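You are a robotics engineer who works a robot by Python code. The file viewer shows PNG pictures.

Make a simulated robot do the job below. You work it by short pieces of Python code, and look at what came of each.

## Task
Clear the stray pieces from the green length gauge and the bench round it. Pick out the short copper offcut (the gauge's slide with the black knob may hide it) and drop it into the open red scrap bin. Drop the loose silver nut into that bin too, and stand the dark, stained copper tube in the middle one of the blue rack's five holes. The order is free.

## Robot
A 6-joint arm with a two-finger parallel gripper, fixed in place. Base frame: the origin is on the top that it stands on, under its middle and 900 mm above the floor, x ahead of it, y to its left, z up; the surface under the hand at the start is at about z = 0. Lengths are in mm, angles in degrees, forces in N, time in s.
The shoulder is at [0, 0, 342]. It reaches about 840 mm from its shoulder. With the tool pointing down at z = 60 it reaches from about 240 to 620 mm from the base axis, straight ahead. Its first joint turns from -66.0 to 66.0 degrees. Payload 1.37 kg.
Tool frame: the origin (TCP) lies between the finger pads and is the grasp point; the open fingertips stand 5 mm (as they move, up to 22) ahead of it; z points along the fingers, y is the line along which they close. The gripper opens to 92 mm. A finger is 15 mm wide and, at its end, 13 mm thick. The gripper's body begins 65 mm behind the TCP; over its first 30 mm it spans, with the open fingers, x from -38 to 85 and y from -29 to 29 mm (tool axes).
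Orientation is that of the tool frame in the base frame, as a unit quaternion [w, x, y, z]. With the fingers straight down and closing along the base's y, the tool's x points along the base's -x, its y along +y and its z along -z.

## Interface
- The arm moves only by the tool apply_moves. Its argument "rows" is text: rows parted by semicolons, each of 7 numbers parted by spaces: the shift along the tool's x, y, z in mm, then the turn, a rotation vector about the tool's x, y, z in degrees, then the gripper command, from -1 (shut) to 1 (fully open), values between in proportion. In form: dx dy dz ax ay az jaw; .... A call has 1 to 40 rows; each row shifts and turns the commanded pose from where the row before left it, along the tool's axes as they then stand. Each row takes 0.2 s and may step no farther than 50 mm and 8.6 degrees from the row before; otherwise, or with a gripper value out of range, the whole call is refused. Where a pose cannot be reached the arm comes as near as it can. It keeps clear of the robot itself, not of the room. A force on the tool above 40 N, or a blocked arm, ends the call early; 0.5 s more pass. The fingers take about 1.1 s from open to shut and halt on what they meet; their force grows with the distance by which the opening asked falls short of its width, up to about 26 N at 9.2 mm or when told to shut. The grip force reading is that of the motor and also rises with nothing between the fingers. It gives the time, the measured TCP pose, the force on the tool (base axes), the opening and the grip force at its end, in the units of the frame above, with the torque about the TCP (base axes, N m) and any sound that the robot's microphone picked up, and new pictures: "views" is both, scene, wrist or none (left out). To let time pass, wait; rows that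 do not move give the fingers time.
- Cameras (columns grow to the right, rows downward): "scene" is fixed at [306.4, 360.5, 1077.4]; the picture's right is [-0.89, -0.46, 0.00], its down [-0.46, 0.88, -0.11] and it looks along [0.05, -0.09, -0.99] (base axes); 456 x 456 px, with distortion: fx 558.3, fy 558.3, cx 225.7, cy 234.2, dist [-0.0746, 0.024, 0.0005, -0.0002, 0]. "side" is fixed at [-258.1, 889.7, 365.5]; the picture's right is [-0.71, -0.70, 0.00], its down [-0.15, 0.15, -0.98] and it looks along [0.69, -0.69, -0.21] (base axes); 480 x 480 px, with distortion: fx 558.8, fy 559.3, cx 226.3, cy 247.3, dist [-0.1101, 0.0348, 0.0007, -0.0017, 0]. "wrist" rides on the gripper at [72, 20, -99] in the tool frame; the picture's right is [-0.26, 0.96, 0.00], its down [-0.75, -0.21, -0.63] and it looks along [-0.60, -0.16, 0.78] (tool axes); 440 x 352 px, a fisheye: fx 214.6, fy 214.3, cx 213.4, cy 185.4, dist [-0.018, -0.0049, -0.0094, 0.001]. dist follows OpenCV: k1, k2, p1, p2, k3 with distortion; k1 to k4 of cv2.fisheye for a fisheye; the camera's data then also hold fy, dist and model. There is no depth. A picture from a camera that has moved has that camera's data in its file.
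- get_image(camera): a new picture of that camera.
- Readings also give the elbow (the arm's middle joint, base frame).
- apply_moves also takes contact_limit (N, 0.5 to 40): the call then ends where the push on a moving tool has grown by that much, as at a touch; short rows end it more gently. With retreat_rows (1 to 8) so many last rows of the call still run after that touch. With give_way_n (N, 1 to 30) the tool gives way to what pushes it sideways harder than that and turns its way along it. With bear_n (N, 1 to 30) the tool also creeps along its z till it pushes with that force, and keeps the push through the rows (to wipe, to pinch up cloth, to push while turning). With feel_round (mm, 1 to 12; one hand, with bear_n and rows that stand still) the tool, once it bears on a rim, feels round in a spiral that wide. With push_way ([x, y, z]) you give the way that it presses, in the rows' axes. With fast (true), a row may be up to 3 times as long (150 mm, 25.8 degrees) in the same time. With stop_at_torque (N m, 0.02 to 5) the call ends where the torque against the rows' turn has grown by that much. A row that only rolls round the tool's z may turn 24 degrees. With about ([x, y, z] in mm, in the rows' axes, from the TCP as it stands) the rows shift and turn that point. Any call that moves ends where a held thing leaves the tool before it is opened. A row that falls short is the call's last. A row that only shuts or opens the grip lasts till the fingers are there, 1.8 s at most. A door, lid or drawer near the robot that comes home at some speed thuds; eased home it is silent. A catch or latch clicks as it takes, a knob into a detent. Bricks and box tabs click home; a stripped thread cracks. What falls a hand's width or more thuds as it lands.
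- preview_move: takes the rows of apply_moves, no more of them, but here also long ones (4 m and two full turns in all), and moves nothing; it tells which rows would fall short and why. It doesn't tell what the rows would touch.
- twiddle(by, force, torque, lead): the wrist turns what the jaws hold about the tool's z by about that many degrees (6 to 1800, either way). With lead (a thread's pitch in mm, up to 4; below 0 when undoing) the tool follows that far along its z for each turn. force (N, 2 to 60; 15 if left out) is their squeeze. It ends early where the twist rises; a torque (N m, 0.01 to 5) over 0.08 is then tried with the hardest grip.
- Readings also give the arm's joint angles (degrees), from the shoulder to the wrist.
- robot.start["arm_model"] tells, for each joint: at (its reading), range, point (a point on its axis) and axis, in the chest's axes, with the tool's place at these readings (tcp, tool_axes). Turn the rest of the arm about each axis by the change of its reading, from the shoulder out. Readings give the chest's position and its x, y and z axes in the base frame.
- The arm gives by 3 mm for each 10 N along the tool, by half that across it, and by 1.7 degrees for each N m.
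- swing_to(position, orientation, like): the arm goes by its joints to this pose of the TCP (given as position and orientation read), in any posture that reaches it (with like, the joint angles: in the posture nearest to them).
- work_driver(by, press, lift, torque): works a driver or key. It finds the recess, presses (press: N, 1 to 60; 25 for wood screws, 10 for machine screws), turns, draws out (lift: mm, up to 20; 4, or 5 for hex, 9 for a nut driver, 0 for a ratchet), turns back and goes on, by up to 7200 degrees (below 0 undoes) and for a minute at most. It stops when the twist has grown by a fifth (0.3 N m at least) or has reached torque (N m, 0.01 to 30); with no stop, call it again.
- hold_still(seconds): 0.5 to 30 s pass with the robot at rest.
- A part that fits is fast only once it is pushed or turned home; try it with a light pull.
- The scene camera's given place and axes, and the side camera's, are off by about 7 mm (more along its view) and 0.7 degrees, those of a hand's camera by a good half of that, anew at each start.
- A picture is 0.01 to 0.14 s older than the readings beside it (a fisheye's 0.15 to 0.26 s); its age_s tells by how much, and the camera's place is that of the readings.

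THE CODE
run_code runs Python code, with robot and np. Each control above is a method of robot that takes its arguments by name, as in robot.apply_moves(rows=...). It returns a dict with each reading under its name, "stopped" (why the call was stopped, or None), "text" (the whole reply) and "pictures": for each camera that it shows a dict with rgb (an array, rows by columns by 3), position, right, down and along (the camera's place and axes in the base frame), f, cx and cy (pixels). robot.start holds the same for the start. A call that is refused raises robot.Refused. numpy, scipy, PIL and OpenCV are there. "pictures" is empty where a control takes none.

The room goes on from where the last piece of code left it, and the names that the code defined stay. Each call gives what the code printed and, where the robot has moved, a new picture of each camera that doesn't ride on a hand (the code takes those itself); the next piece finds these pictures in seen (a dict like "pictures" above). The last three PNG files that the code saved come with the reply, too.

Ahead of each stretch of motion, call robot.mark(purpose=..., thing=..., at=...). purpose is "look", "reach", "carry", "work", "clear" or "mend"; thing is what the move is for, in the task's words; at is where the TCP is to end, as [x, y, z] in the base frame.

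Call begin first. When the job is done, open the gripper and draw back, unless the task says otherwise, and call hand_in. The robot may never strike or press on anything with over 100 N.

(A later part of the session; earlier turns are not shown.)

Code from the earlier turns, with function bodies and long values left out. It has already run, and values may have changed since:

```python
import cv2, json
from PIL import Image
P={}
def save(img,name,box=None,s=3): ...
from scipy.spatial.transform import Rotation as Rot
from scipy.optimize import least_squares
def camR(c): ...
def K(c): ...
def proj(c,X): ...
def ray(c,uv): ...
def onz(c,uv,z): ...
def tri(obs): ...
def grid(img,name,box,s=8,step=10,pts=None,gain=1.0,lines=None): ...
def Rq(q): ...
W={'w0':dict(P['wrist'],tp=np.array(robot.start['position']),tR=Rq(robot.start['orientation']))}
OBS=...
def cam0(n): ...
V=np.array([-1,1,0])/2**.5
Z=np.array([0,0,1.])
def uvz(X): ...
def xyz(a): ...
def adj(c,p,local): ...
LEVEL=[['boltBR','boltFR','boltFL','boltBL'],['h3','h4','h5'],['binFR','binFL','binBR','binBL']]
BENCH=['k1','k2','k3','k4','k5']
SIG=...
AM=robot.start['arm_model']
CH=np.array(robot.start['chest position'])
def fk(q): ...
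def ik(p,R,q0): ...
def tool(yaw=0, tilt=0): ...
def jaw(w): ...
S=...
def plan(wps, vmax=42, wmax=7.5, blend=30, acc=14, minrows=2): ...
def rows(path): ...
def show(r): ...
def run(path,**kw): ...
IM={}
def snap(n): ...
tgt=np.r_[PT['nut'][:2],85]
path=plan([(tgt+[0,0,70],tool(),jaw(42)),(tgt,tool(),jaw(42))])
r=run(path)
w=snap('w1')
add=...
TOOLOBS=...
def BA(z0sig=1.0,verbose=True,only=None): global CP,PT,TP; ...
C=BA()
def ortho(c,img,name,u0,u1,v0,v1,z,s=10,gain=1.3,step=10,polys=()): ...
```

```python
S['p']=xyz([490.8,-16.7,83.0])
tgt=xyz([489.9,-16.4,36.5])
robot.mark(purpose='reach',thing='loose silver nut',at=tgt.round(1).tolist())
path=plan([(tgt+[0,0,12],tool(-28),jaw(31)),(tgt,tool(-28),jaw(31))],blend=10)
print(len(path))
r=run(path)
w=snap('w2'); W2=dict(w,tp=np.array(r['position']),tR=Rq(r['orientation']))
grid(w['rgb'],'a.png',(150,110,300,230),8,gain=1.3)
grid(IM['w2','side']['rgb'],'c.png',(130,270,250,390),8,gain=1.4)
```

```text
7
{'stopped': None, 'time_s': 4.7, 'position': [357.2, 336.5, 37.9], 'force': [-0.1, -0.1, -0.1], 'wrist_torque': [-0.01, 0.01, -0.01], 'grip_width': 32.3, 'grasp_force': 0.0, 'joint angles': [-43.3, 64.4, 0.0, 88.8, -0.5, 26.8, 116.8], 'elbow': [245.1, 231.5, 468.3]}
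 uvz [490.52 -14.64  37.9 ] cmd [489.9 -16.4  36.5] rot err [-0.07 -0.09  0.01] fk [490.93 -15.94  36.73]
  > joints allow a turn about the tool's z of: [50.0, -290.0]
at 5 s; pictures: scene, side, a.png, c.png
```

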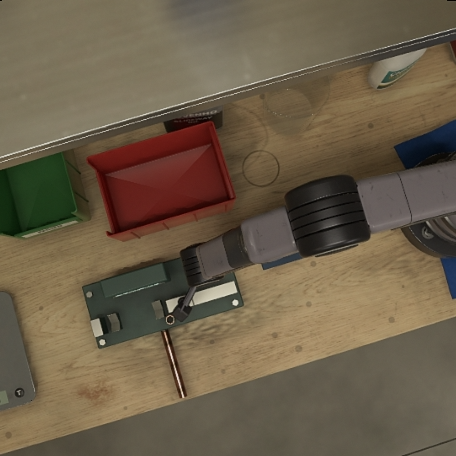

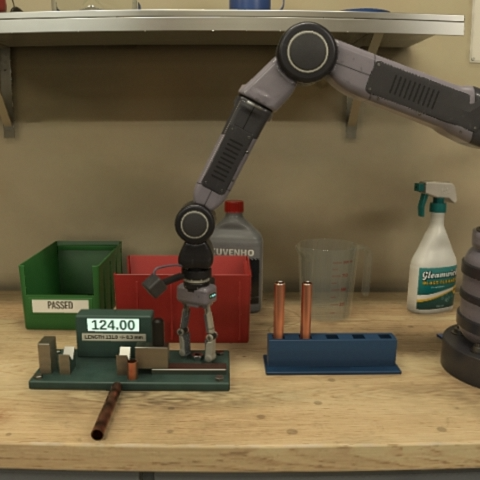

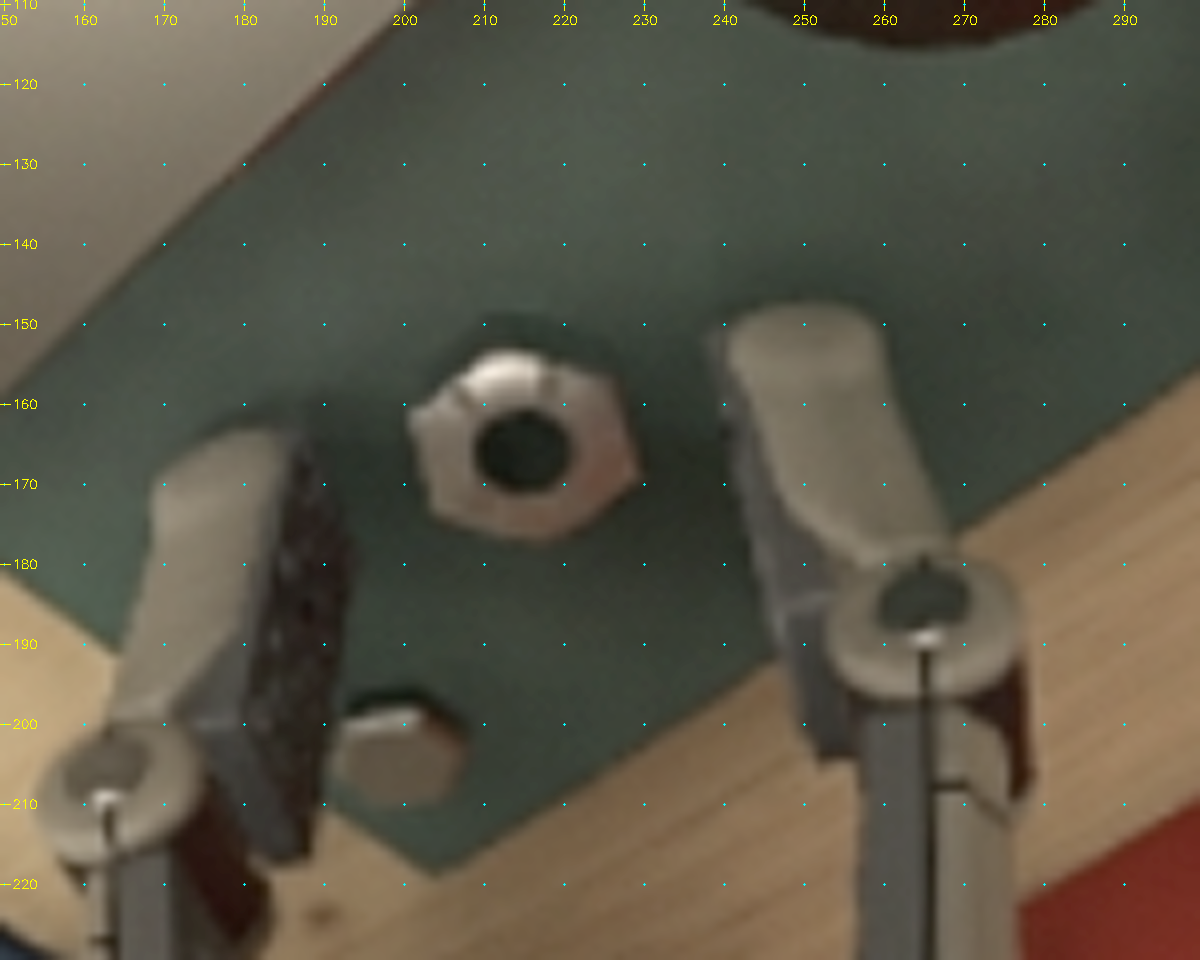

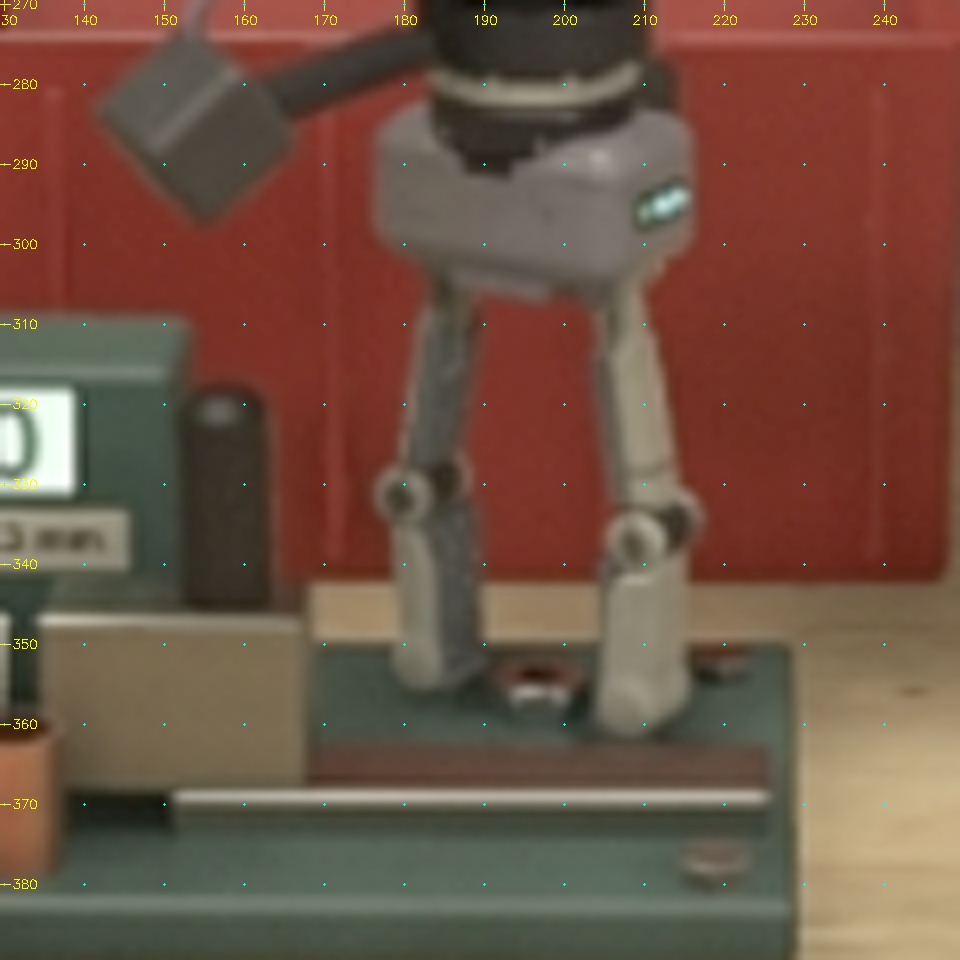

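```python
W['w2']=W2; W['w2']['tp']=(W2['tp']+fk(r['joint angles'])[0])/2
W['w0']['tp']=(W['w0']['tp']+fk(robot.start['joint angles'])[0])/2
for k,uv in {'nut':(214.9,166),'boltBR':(199.8,204.3),'k4':(189.6,224)}.items(): OBS[k]['w2']=uv
TOOLOBS['w2']={1:{'w2':(264.9,184.8),'side':(179.5,331.7)},-1:{'w2':(162.6,205.4),'side':(208.6,337.3)}}
C=BA(only=['nut','boltBR','k4','off'])
print(C['w2']['tR'].T@(PT['nut']-C['w2']['tp']),uvz(C['w2']['tp']))
def toolpt(c,p): return c['tp']+c['tR']@np.array(p,float)
for z in (19,20,21,22): print(z,proj(C['side'],toolpt(C['w2'],[7.5,-23,z])),proj(C['side'],toolpt(C['w2'],[7.5,23,z])),proj(C['w2'],toolpt(C['w2'],[7.5,22,z])))
```

```text
cost 28.40137528310762 
 [[ 0.96  0.53 -8.15  0.08  0.09 -0.53]
 [ 0.16  0.13 10.36  0.39 -0.18 -0.11]
 [-2.05 -1.69 -0.97  0.01  0.19  0.01]] z0 0.02207763254810015 
 sd [[3.1  3.04 3.21 0.17 0.17 0.17]
 [2.34 2.45 2.34 0.16 0.16 0.11]
 [0.47 0.97 1.28 0.12 0.15 0.13]] pins [  8.25  56.08 -37.33  30.68 -21.86  26.15 -20.61] 
 [[-0.2   0.28  0.01 -0.2   0.06  0.05]
 [-0.1   0.27 -0.42 -0.02  0.02 -0.01]
 [ 0.29 -0.55  0.36  0.05 -0.1  -0.  ]]
nut [357.63 335.94  21.47] uv [490.42 -15.34] sd [0.7 0.9 1.2] {'scene': [-0.2, -0.1], 'side': [0.1, -0.1], 'w0': [-0.1, -0.1], 'w1': [0.1, -0.6], 'w2': [0.1, 0.2]}
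boltBR [347.37 297.14  18.03] uv [455.74 -35.52] sd [0.7 0.9 1.1] {'scene': [-0.2, 0.1], 'side': [-0.2, 0.4], 'w0': [0.1, -0.1], 'w1': [0.1, -0.1], 'w2': [-0.1, 1.2]}
off [372.87 448.63  40.21] uv [580.89  53.57] sd [0.9 1.  1.2] {'scene': [0.0, 0.1], 'side': [0.1, 0.1], 'w0': [0.1, 0.1], 'w1': [0.1, 0.1]}
k4 [336.25 252.08  -0.  ] uv [416.02 -59.52] sd [0.8 1.  1. ] {'scene': [0.0, 0.1], 'side': [-0.1, 0.4], 'w0': [0.2, -0.1], 'w1': [0.1, 0.1], 'w2': [-0.0, 1.2]}
[ 0.4   0.   16.05] [490.25 -15.63  37.53]
19 [[207.63 360.67]] [[182.21 355.09]] [[245.99 147.09]]
20 [[207.63 361.28]] [[182.22 355.68]] [[245.79 146.34]]
21 [[207.64 361.88]] [[182.23 356.28]] [[245.58 145.6 ]]
22 [[207.64 362.49]] [[182.24 356.87]] [[245.38 144.86]]
at 5 s; pictures: none, as the robot has not moved
```

```python
p=S['p']+[0,0,-1.3]
r=run([(p,S['R'],jaw(20)),(p,S['R'],-1)])
w=snap('w3')
grid(w['rgb'],'a.png',(150,110,300,230),6,gain=1.3)
```

```text
{'stopped': None, 'time_s': 5.6, 'position': [356.2, 336.6, 36.0], 'force': [-0.4, 0.5, 1.1], 'wrist_torque': [0.0, -0.02, 0.0], 'grip_width': 16.3, 'grasp_force': 26.2, 'joint angles': [-43.3, 64.6, 0.0, 88.7, -0.4, 26.7, 116.7], 'elbow': [245.0, 233.7, 470.4]}
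 uvz [489.88 -13.86  36.  ] cmd [489.9 -16.4  35.2] rot err [-0.07 -0.09  0.01] fk [490.96 -15.79  35.29]
  > joints allow a turn about the tool's z of: [50.0, -290.0]
at 6 s; pictures: scene, side, a.png
```

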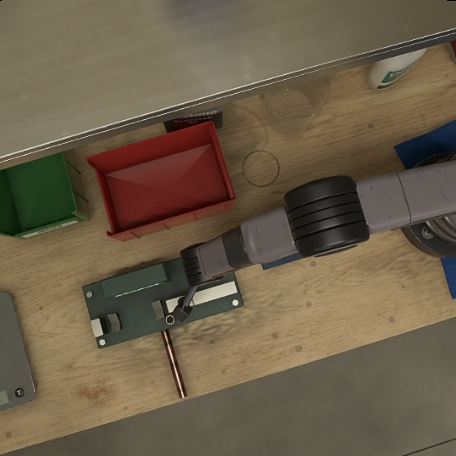

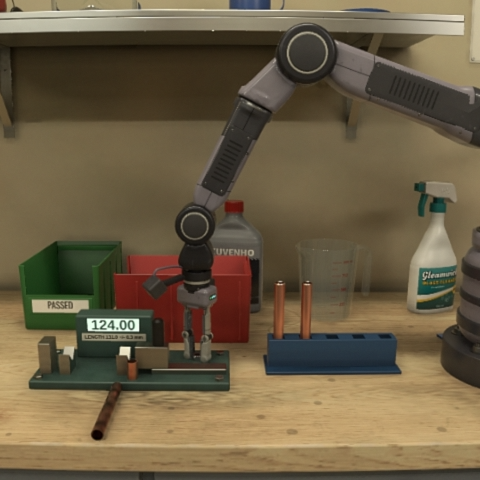

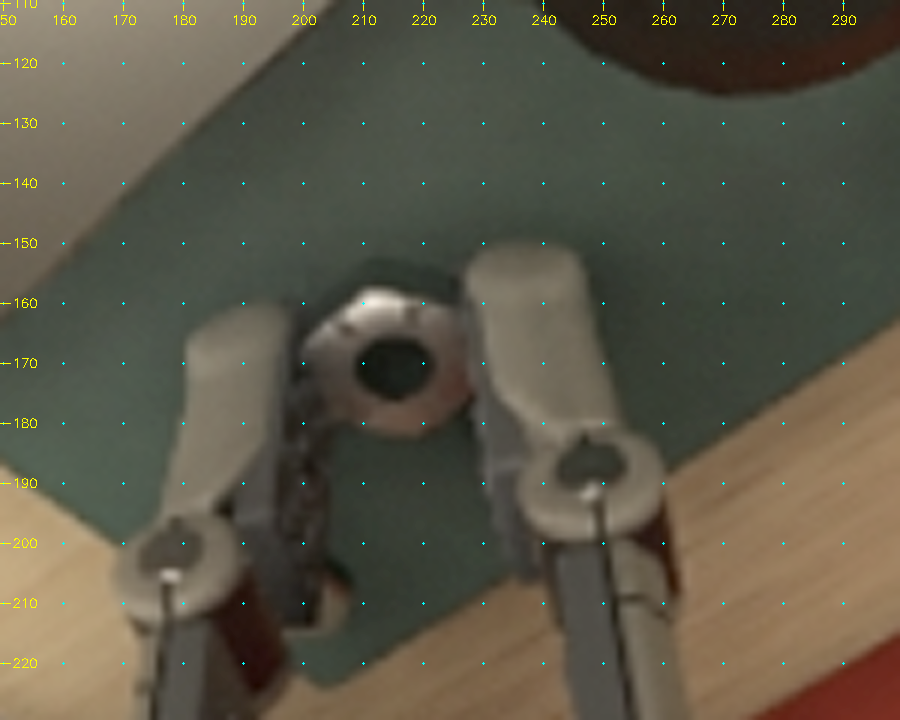

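```python
def check(path):
    q=S['q']
    for p,R,j in path:
        q,e=ik(p,R,q); pts=fk(q)[2]; print(uvz(p),q.round(0),round(e,2),'elb',uvz(pts[3]).round(0),'wr',uvz(pts[5]).round(0),'cam',uvz(p+R@[72,20,-99]).round(0),round((j+1)*46))
drop=xyz([560,-172,60])
path=plan([(xyz([497,-25,172]),tool(-22),-1),(xyz([560,-172,172]),tool(0),-1),(drop,tool(0),-1)],blend=45)
check(path)
```

```text
[490.32 -16.91  43.36] [-43.  63.   0.  89.  -0.  27. 116.] 0.0 elb [335. -12. 474.] wr [490. -17. 237.] cam [541.  38. 142.] 0
[491.45 -18.28  65.11] [-43.  61.   0.  90.  -0.  29. 115.] 0.0 elb [328. -12. 490.] wr [491. -18. 259.] cam [542.  37. 164.] 0
[493.29 -20.5  100.46] [-43.  56.   0.  91.  -0.  33. 113.] 0.0 elb [315. -13. 515.] wr [493. -20. 294.] cam [542.  36. 199.] 0
[495.92 -24.29 141.05] [-42.  52.   0.  91.  -0.  38. 110.] 0.0 elb [300. -15. 539.] wr [496. -24. 335.] cam [543.  34. 240.] 0
[507.14 -48.82 169.35] [-40.  50.   0.  87.  -0.  43. 103.] 0.0 elb [293. -28. 548.] wr [507. -49. 363.] cam [549.  13. 268.] 0
[523.22 -86.18 172.  ] [-36.  52.   0.  80.  -0.  47.  94.] 0.0 elb [299. -49. 535.] wr [523. -86. 366.] cam [559. -20. 271.] 0
[ 539.34 -123.79  172.  ] [-32.  56.   0.  73.   0.  51.  84.] 0.0 elb [306. -70. 517.] wr [ 539. -124.  366.] cam [568. -55. 271.] 0
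[ 554.66 -159.54  162.62] [-29.  61.   0.  64.   0.  56.  76.] 0.0 elb [315. -91. 491.] wr [ 555. -160.  357.] cam [577. -88. 262.] 0
[ 560.   -172.    125.47] [-28.  66.   0.  60.   0.  54.  73.] 0.0 elb [ 325. -100.  460.] wr [ 560. -172.  319.] cam [ 580. -100.  224.] 0
[ 560.   -172.     90.01] [-28.  70.   0.  59.   0.  51.  73.] 0.0 elb [ 332. -102.  437.] wr [ 560. -172.  284.] cam [ 580. -100.  189.] 0
[ 560.   -172.     68.18] [-28.  72.   0.  58.   0.  50.  73.] 0.0 elb [ 336. -103.  421.] wr [ 560. -172.  262.] cam [ 580. -100.  167.] 0
[ 560. -172.   60.] [-28.  73.   0.  58.   0.  49.  73.] 0.0 elb [ 337. -104.  415.] wr [ 560. -172.  254.] cam [ 580. -100.  159.] 0
at 6 s; pictures: none, as the robot has not moved
```

```python
drop=xyz([566,-170,60])
path=plan([(xyz([497,-25,170]),tool(-22),-1),(xyz([566,-170,170]),tool(0),-1),(drop,tool(0),-1)],blend=45)
robot.mark(purpose='carry',thing='loose silver nut',at=drop.round(1).tolist())
r=run(path)
w=snap('w4')
grid(w['rgb'],'a.png',(0,0,440,352),2,step=40,gain=1.3)
```

```text
{'stopped': None, 'time_s': 8.4, 'position': [519.4, 281.0, 61.9], 'force': [-0.4, 0.1, 0.0], 'wrist_torque': [0.01, 0.0, 0.03], 'grip_width': 16.3, 'grasp_force': 26.1, 'joint angles': [-28.3, 74.4, 0.0, 54.6, 0.2, 51.2, 73.4], 'elbow': [311.4, 167.7, 410.0]}
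 uvz [ 565.97 -168.57   61.9 ] cmd [ 566. -170.   60.] rot err [-0.02  0.26  0.18] fk [ 566.58 -169.89   60.45]
  > joints allow a turn about the tool's z of: [100.0, -240.0]
at 8 s; pictures: scene, side, a.png
```

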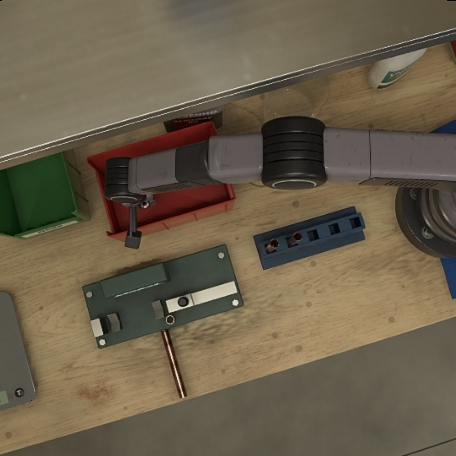

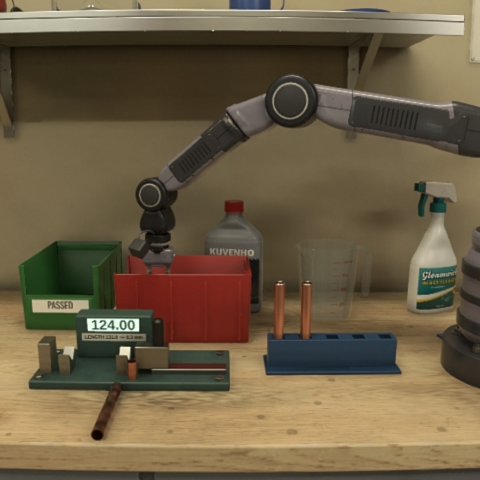

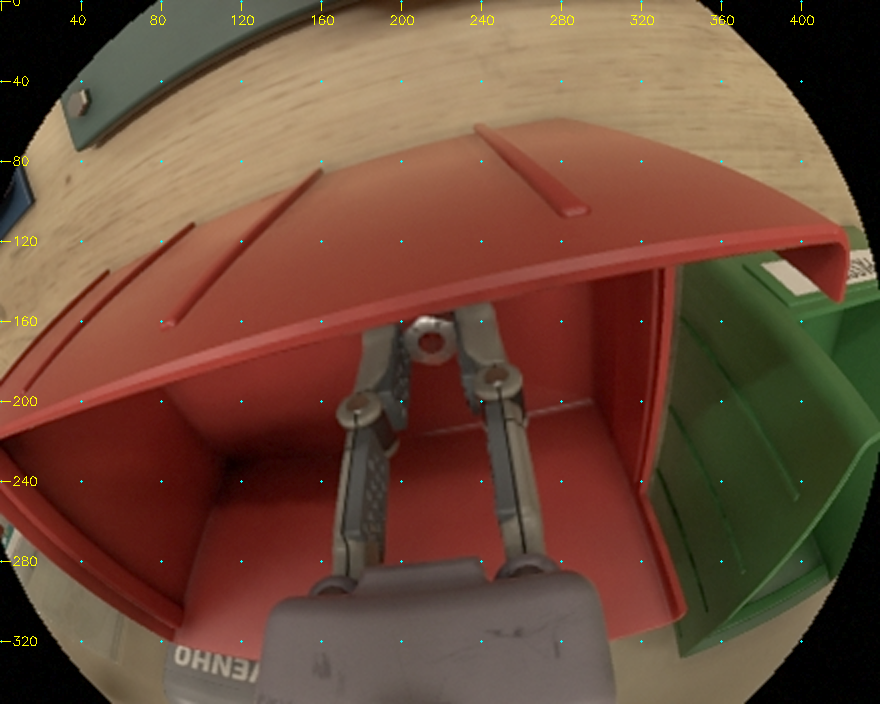

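```python
robot.mark(purpose='clear',thing='loose silver nut',at=S['p'].round(1).tolist())
r=run([(S['p'],S['R'],jaw(30))])
pre=xyz([580.5,55.3,88])
robot.mark(purpose='reach',thing='short copper offcut',at=xyz([580.5,55.3,45]).round(1).tolist())
path=plan([(xyz([566,-170,168]),tool(0),jaw(30)),(xyz([575,-60,168]),tool(4),jaw(30)),(xyz([580.5,57,140]),tool(7),jaw(30)),(pre,tool(7),jaw(30))],blend=35)
check(path)
r=run(path)
w=snap('w5'); W5=dict(w,tp=(np.array(r['position'])+fk(r['joint angles'])[0])/2,tR=Rq(r['orientation']))
grid(w['rgb'],'a.png',(0,0,440,352),3,step=20,gain=1.3)
grid(w['rgb'],'b.png',(150,100,300,230),8,gain=1.3)
grid(IM['w5','side']['rgb'],'c.png',(80,270,200,390),8,gain=1.4)
```

```text
{'stopped': None, 'time_s': 9.2, 'position': [519.2, 281.0, 61.8], 'force': [0.3, -0.4, 0.2], 'wrist_torque': [-0.01, 0.0, 0.0], 'grip_width': 29.8, 'grasp_force': 0.1, 'joint angles': [-28.3, 74.4, 0.0, 54.6, 0.2, 51.2, 73.4], 'elbow': [311.4, 167.7, 410.0]}
 uvz [ 565.83 -168.43   61.8 ] cmd [ 566. -170.   60.] rot err [-0.02  0.26  0.18] fk [ 566.58 -169.89   60.45]
  > mean force: [0.3, 0.01, -0.38]
  > joints allow a turn about the tool's z of: [100.0, -240.0]
[ 566.   -170.     67.98] [-28.  73.   0.  56.   0.  51.  73.] 0.0 elb [ 338. -102.  415.] wr [ 566. -170.  262.] cam [586. -98. 167.] 30
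[ 566.   -170.     89.26] [-28.  71.   0.  57.   0.  52.  73.] 0.0 elb [ 334. -101.  431.] wr [ 566. -170.  283.] cam [586. -98. 188.] 30
[ 566.   -170.    123.85] [-28.  67.   0.  58.   0.  55.  73.] 0.0 elb [328. -99. 453.] wr [ 566. -170.  318.] cam [586. -98. 223.] 30
[ 566.87 -159.39  160.78] [-29.  63.   0.  59.   0.  58.  74.] 0.0 elb [321. -90. 477.] wr [ 567. -159.  355.] cam [586. -87. 260.] 30
[ 569.99 -121.17  168.  ] [-33.  61.   0.  62.   0.  57.  76.] 0.0 elb [322. -69. 488.] wr [ 570. -121.  362.] cam [588. -49. 267.] 30
[573.2  -81.4  167.68] [-37.  60.   0.  63.   0.  57.  79.] 0.0 elb [324. -46. 492.] wr [573. -81. 362.] cam [589.  -8. 267.] 30
[575.78 -41.87 163.2 ] [-41.  61.   0.  64.   0.  56.  81.] 0.0 elb [327. -24. 491.] wr [576. -42. 357.] cam [590.  31. 262.] 30
[577.68  -3.01 154.36] [-45.  61.   0.  64.   0.  55.  84.] 0.0 elb [330.  -2. 486.] wr [578.  -3. 348.] cam [591.  71. 253.] 30
[579.48  35.32 143.7 ] [-49.  63.   0.  63.   0.  54.  87.] 0.0 elb [333.  20. 477.] wr [579.  35. 338.] cam [591. 109. 243.] 30
[580.48  55.77 117.22] [-51.  66.   0.  61.   0.  53.  89.] 0.0 elb [339.  32. 458.] wr [580.  56. 311.] cam [592. 130. 216.] 30
[580.5   55.56  95.98] [-51.  69.   0.  60.   0.  51.  89.] 0.0 elb [344.  33. 444.] wr [580.  56. 290.] cam [592. 129. 195.] 30
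[580.5  55.3  88. ] [-51.  69.   0.  60.   0.  50.  89.] 0.0 elb [345.  33. 438.] wr [580.  55. 282.] cam [592. 129. 187.] 30
{'stopped': None, 'time_s': 12.0, 'position': [372.1, 451.3, 86.3], 'force': [0.2, 0.1, -0.2], 'wrist_torque': [-0.03, 0.02, -0.04], 'grip_width': 29.8, 'grasp_force': 0.1, 'joint angles': [-50.5, 70.3, 0.0, 58.7, 0.2, 50.9, 88.3], 'elbow': [219.7, 264.3, 432.0]}
 uvz [582.23  56.    86.3 ] cmd [580.5  55.3  88. ] rot err [-0.11  0.04 -0.08] fk [583.92  56.06  85.54]
  > joints allow a turn about the tool's z of: [80.0, -260.0]
at 12 s; pictures: scene, side, a.png, b.png, c.png
```

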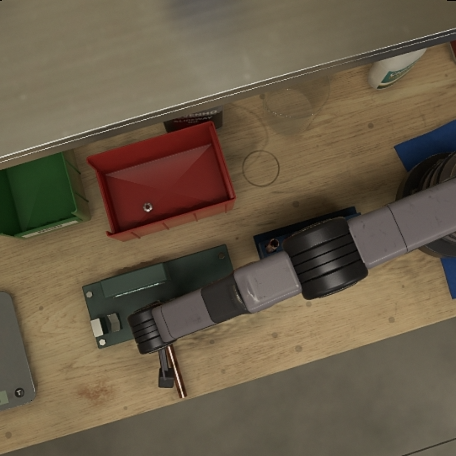

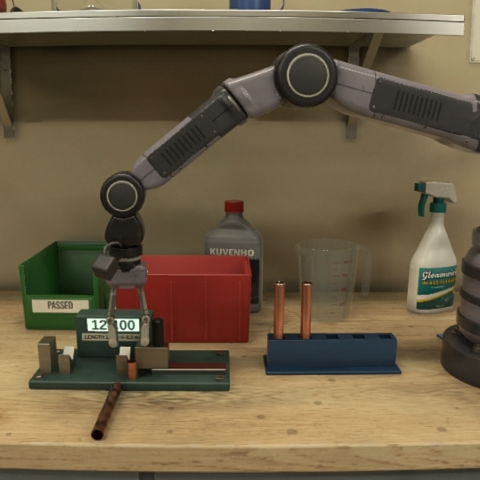

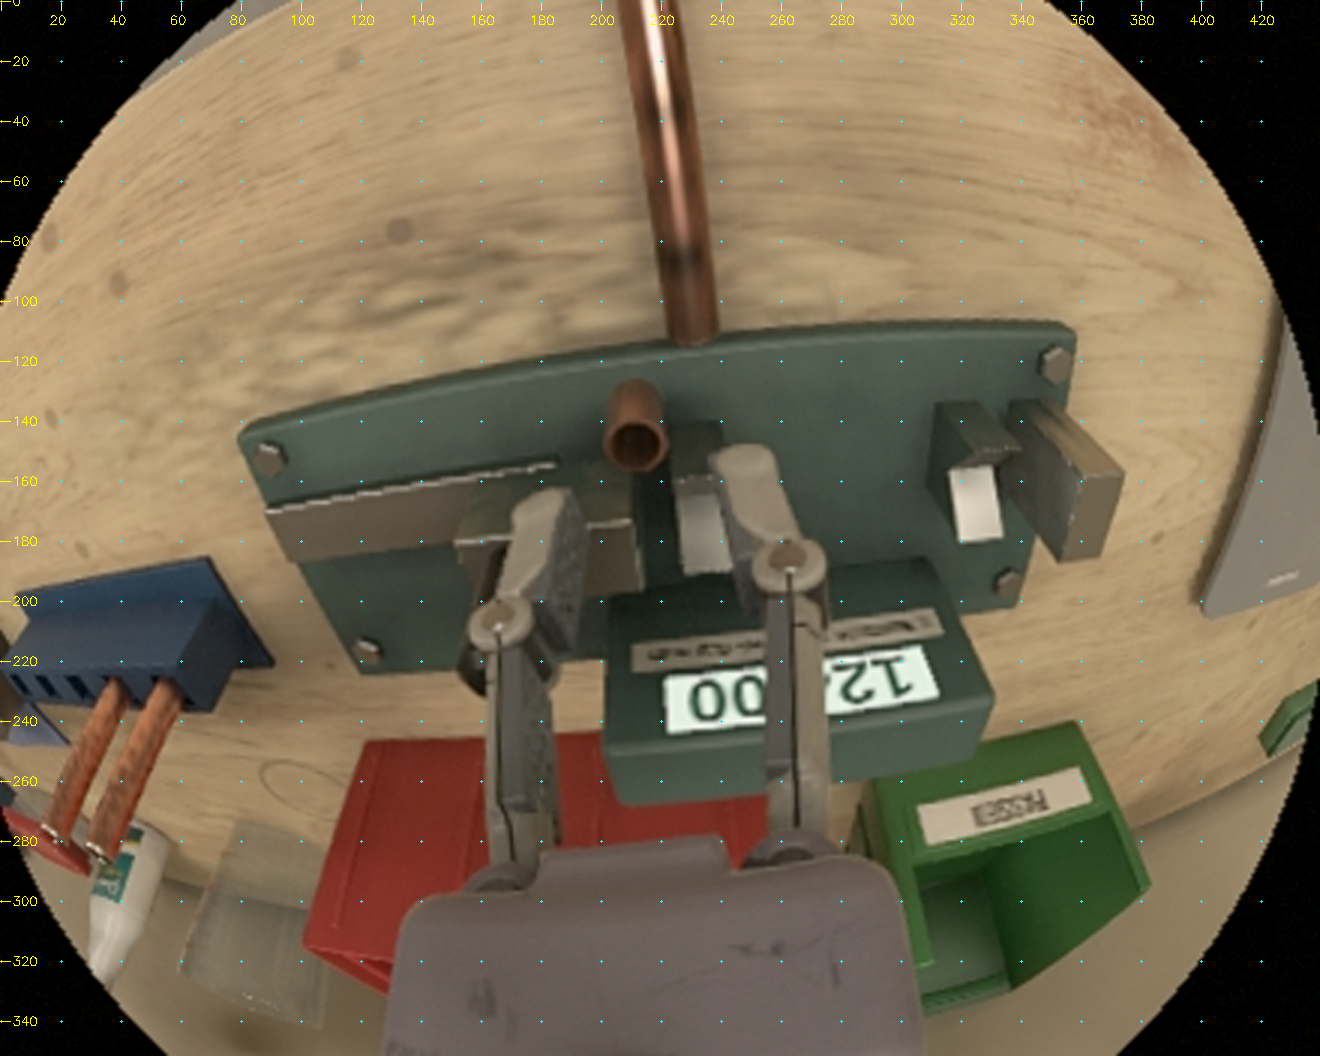

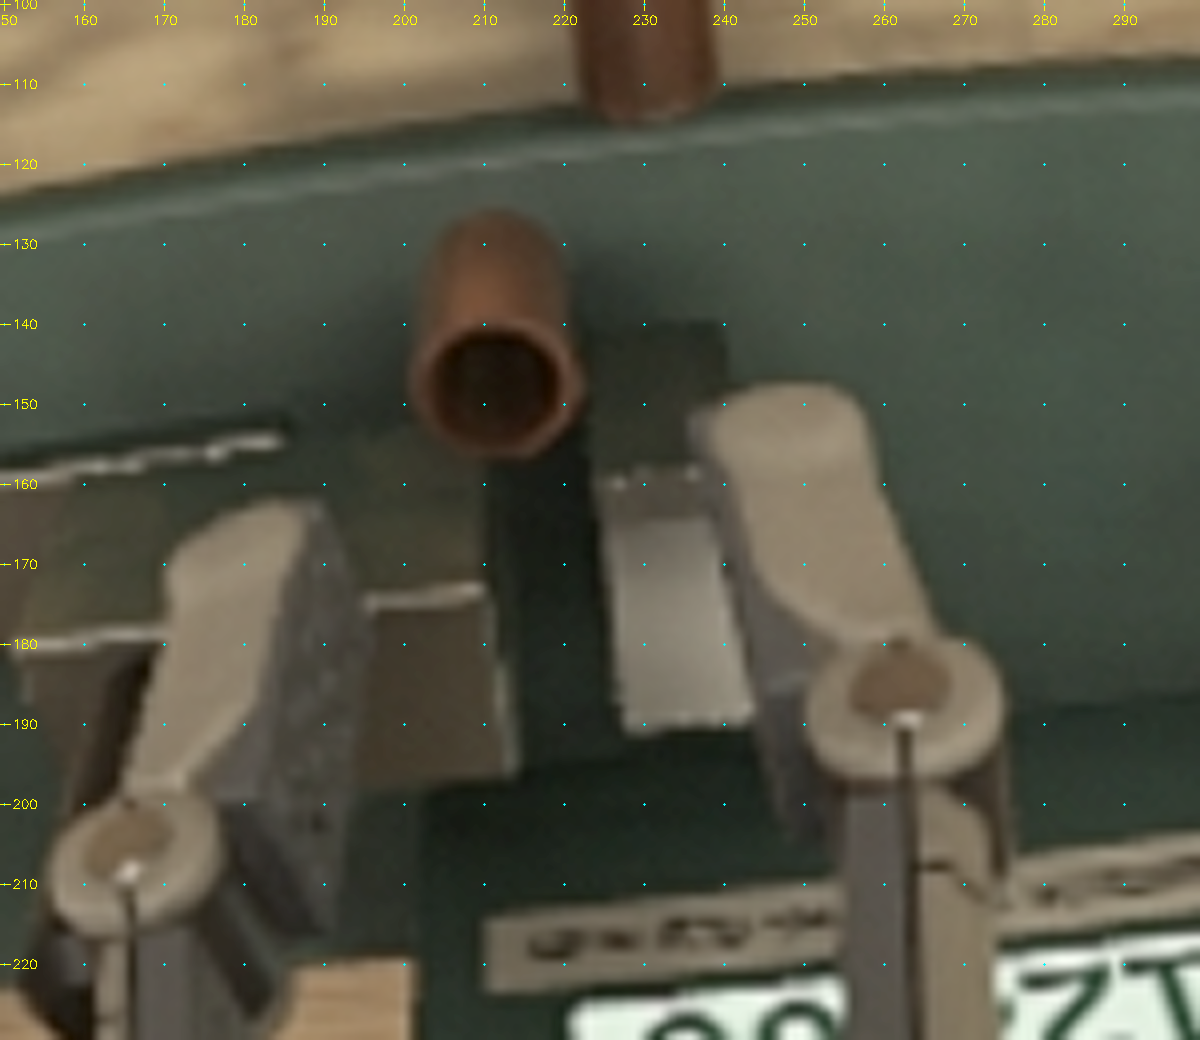

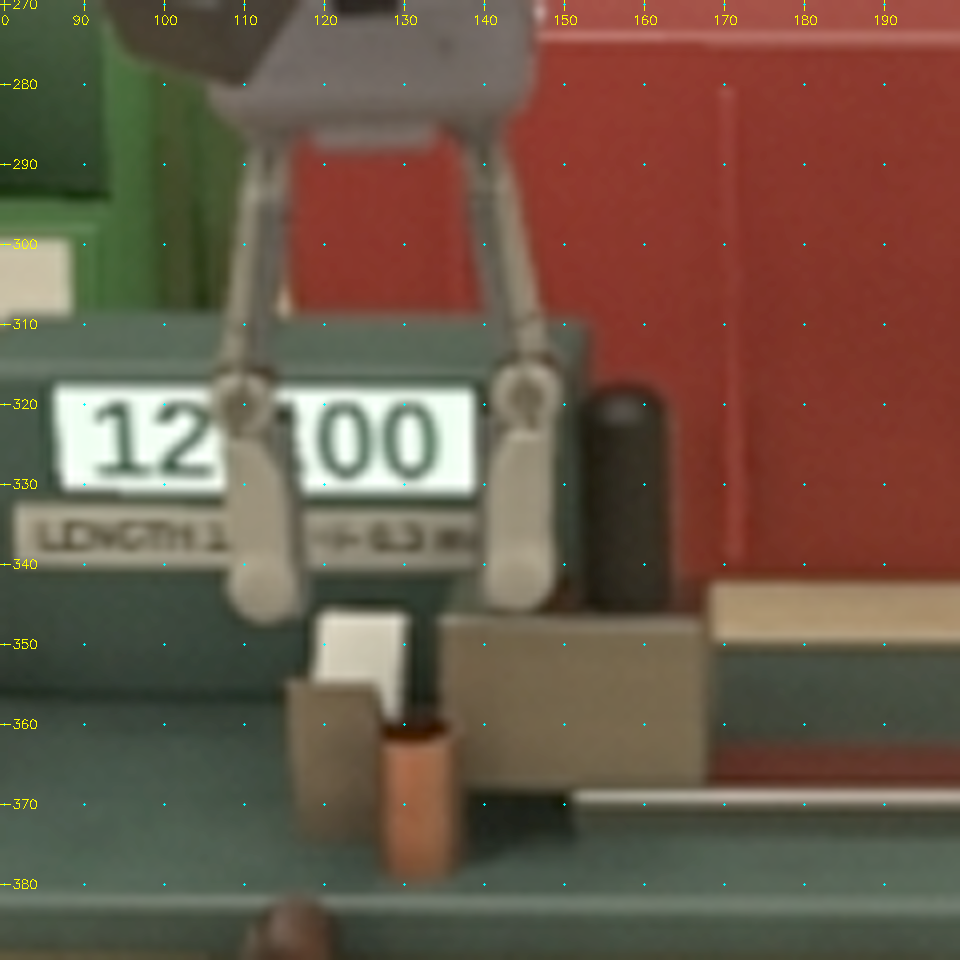

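```python
W['w5']=W5
for k,uv in {'off':(211.5,147.7),'boltBR':(122.4,217),'boltFR':(89.2,153),'boltFL':(351.7,121.5),'boltBL':(335.5,193.8),'k1':(132.7,76.6),'k5':(115,19),'slFL':(210.3,172.8),'slFR':(151,180.3),'vBR':(227.6,191.2),'rackFL':(69.3,186),'rackBL':(90.7,221.3),'t1':(31.7,284),'t2':(17,278.5)}.items(): OBS[k]['w5']=uv
TOOLOBS['w5']={1:{'w5':(262,185),'side':(109.2,319.8)},-1:{'w5':(165.4,204.6),'side':(145.2,319)}}
grid(IM['w4','scene']['rgb'],'a.png',(245,195,375,280),9,gain=1.6)
C=BA(only=['off','vFL','slFL','slFR','knob','tubeB','tubeF','k1','k5','boltFL','boltBL'])
for k in ['off','vFL','slFL','slFR','knob']: print(k,C['w5']['tR'].T@(PT[k]-C['w5']['tp']))
print(uvz(C['w5']['tp']))
ortho(C['w5'],w['rgb'],'b.png',560,640,50,200,7.5,s=6)
```

```text
cost 36.61995595565773 
 [[ 1.24  1.48 -7.47  0.14  0.09 -0.53]
 [ 0.24 -1.65 11.05  0.26 -0.17 -0.15]
 [-1.83 -1.6  -1.21 -0.06  0.1  -0.04]] z0 -0.09220693633843309 
 sd [[3.1  3.06 3.02 0.17 0.17 0.16]
 [2.22 2.36 2.09 0.16 0.15 0.1 ]
 [0.44 0.94 1.2  0.12 0.14 0.12]] pins [  7.92  56.31 -37.28  30.79 -21.83  26.27 -20.46  24.85 -20.28] 
 [[-0.32  0.27 -0.16 -0.24  0.06  0.04]
 [-0.16  0.04 -0.83 -0.04  0.   -0.02]
 [ 0.25 -0.61  0.25  0.04 -0.09 -0.01]
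 [ 0.23  0.29  0.63  0.09 -0.   -0.  ]]
boltFL [466.47 547.85  17.6 ] uv [717.24  57.54] sd [1.7 1.5 1.2] {'scene': [0.4, 0.0], 'side': [0.2, -0.1], 'w0': [0.0, 0.3], 'w5': [0.9, -0.1]}
boltBL [532.55 481.25  17.6 ] uv [716.87 -36.28] sd [2.1 1.7 1.2] {'scene': [0.7, 0.1], 'side': [-0.3, -0.0], 'w5': [0.8, 1.1]}
off [372.74 448.27  40.1 ] uv [580.54  53.41] sd [0.8 0.9 1.2] {'scene': [0.0, 0.1], 'side': [0.1, 0.1], 'w0': [0.1, 0.0], 'w1': [0.0, 0.1], 'w5': [0.0, 0.0]}
tubeF [283.25 566.23   8.05] uv [600.67 200.09] sd [1.1 1.  1.2] {'scene': [0.2, -0.1], 'side': [-0.2, -0.0], 'w0': [-0.1, -0.0]}
tubeB [375.77 473.9    6.59] uv [600.81  69.39] sd [2.  1.7 2.3] {'scene': [-0.4, 0.0], 'side': [0.2, -0.0], 'w0': [-0.0, -0.3]}
k1 [284.89 449.59  -0.13] uv [519.36 116.46] sd [0.9 0.9 1. ] {'scene': [-0.0, -0.3], 'side': [0.3, -0.1], 'w0': [0.6, 0.2], 'w5': [-0.0, -0.4]}
k5 [239.28 489.16  -0.03] uv [515.09 176.69] sd [0.9 1.  1. ] {'scene': [-0.0, -0.2], 'side': [0.1, 0.1], 'w0': [-0.2, 0.3], 'w5': [0.0, -0.6]}
knob [365.42 406.1   94.7 ] uv [545.55  28.77] sd [1.4 1.1 2.1] {'scene': [-0.4, -0.0], 'side': [-0.3, -0.3], 'w1': [-0.6, -0.1]}
slFL [379.64 437.85  56.21] uv [578.05  41.16] sd [0.8 0.9 1.2] {'scene': [-0.1, 0.2], 'side': [0.1, 0.0], 'w1': [-0.1, 0.0], 'w5': [0.1, 0.2]}
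slFR [346.46 404.09  55.89] uv [530.72  40.75] sd [0.8 0.8 1.1] {'scene': [0.1, 0.2], 'side': [-0.4, 0.1], 'w1': [-0.2, 0.2], 'w5': [-0.2, 0.2]}
vFL [395.6  459.95  46.16] uv [604.97  45.5 ] sd [0.9 0.9 1.2] {'scene': [-0.3, -0.1], 'side': [0.2, 0.0], 'w1': [0.1, -0.2]}
off [-1.97 -3.15 46.35]
vFL [-12.81  20.13  40.29]
slFL [-13.79  -7.11  30.22]
slFR [ -8.37 -54.14  30.51]
knob [-22.02 -40.86  -8.33]
[583.4   55.66  86.45]
at 12 s; pictures: a.png, b.png
```

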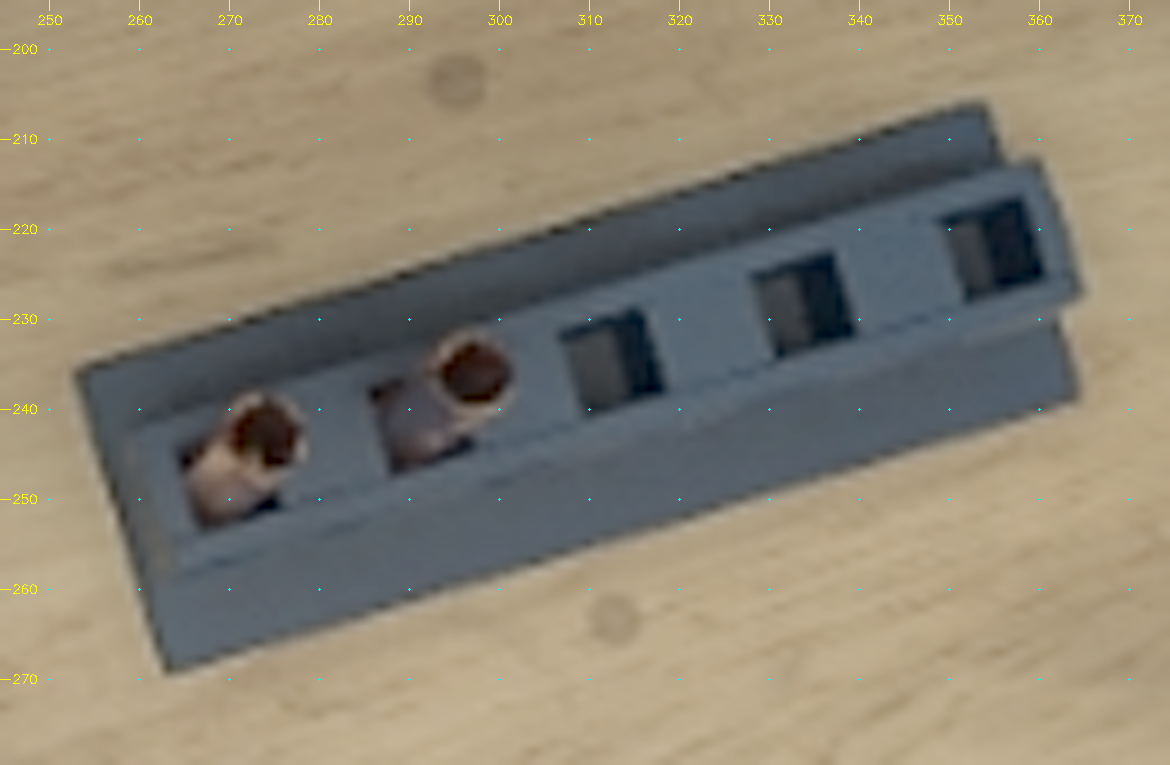

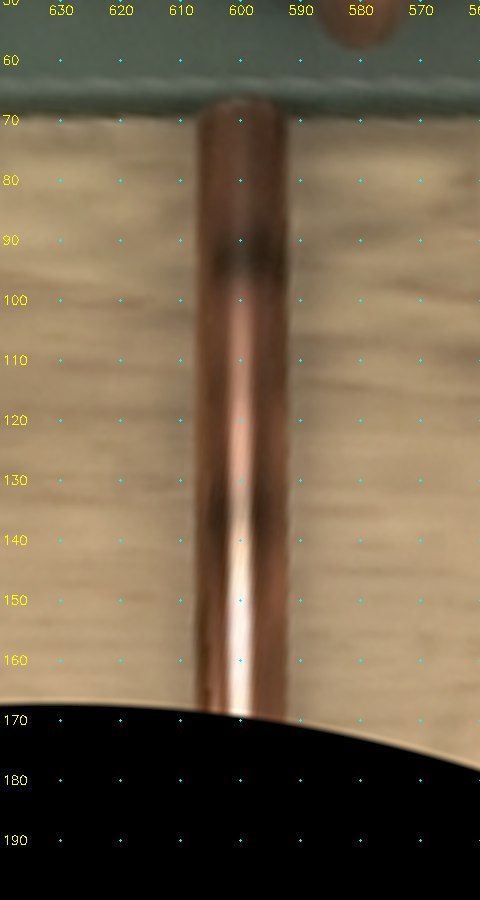

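```python
S['p']=C['w5']['tp'].copy()
tgt=xyz([580.3,55.3,46])
path=plan([(tgt+[0,0,22],tool(7),jaw(30)),(tgt,tool(7),jaw(30))],blend=8,acc=8)
r=run(path)
w=snap('w6'); W6=dict(w,tp=(np.array(r['position'])+fk(r['joint angles'])[0])/2,tR=Rq(r['orientation']))
grid(w['rgb'],'b.png',(150,100,300,230),7,gain=1.3)
grid(IM['w6','side']['rgb'],'c.png',(80,280,200,400),7,gain=1.4)
```

```text
{'stopped': None, 'time_s': 13.2, 'position': [369.5, 448.0, 50.2], 'force': [0.3, -0.5, -0.6], 'wrist_torque': [0.0, 0.0, -0.02], 'grip_width': 29.8, 'grasp_force': 0.1, 'joint angles': [-50.4, 73.9, 0.0, 58.8, 0.2, 47.2, 88.2], 'elbow': [226.1, 270.5, 412.4]}
 uvz [578.06  55.51  50.2 ] cmd [580.3  55.3  46. ] rot err [-0.11  0.04 -0.08] fk [578.75  54.52  48.49]
  > joints allow a turn about the tool's z of: [80.0, -260.0]
at 13 s; pictures: scene, side, b.png, c.png
```

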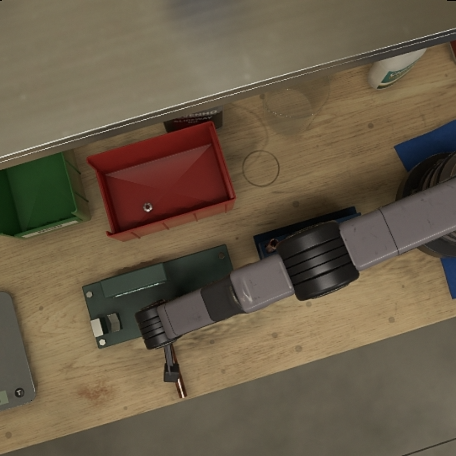

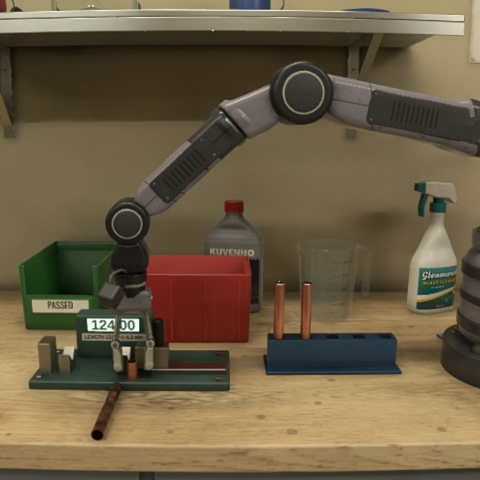

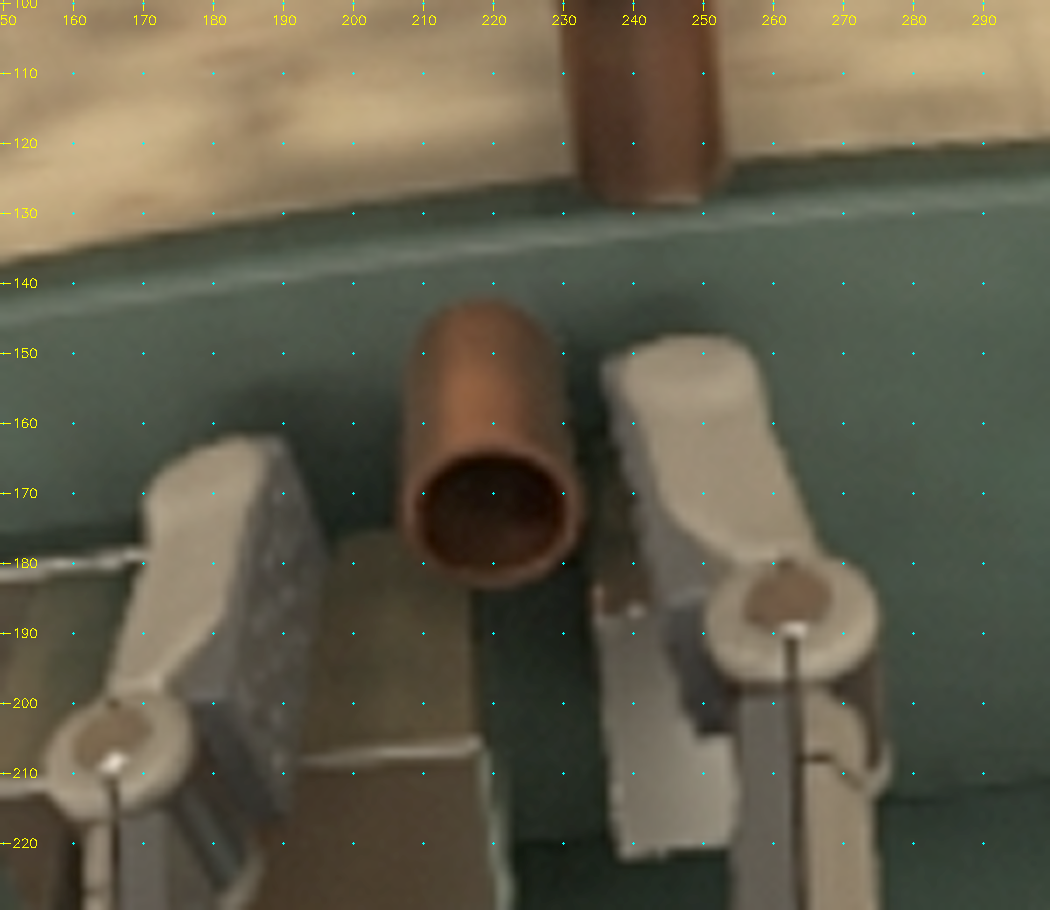

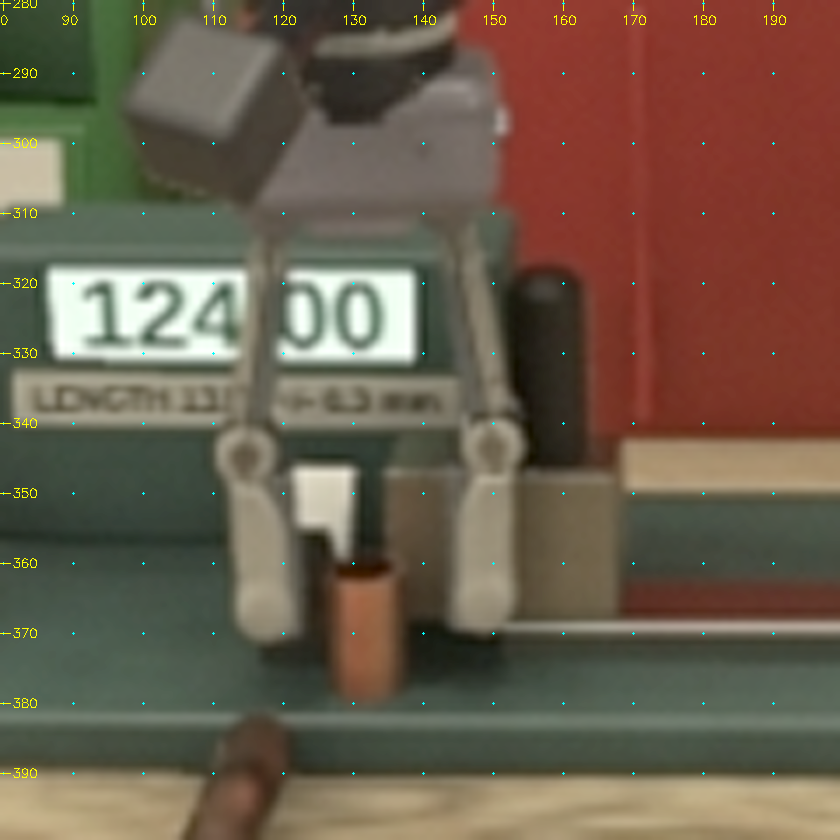

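```python
def wcam(wd):
    return adj(wd,CP[12:18],1)
TC=dict(C['w5']); TC['position']=C['w5']['tR'].T@(C['w5']['position']-C['w5']['tp']); TC['right'],TC['down'],TC['along']=(C['w5']['tR'].T@camR(C['w5'])).T
print('offcut in tool',onz(TC,(219.7,172.6),8.6))
S['p']=xyz([578.1,55.1,48.0])
p=xyz([580.3,55.3,46.5])
r=run([(p,S['R'],jaw(26)),(p,S['R'],jaw(19)),(p,S['R'],-1)])
w=snap('w7')
grid(w['rgb'],'b.png',(150,100,300,230),6,gain=1.3)
```

```text
offcut in tool [-0.22  2.78  8.6 ]
{'stopped': None, 'time_s': 14.3, 'position': [371.0, 450.1, 47.4], 'force': [0.9, -0.1, 0.5], 'wrist_torque': [0.01, 0.0, 0.0], 'grip_width': 15.3, 'grasp_force': 24.2, 'joint angles': [-50.5, 74.4, 0.0, 57.9, 0.2, 47.5, 88.3], 'elbow': [227.4, 274.0, 409.6]}
 uvz [580.61  55.93  47.4 ] cmd [580.3  55.3  46.5] rot err [-0.22  0.07 -0.08] fk [580.75  55.73  47.  ]
  > mean force: [0.01, -0.16, 0.2]
  > joints allow a turn about the tool's z of: [80.0, -260.0]
at 14 s; pictures: scene, side, b.png
```

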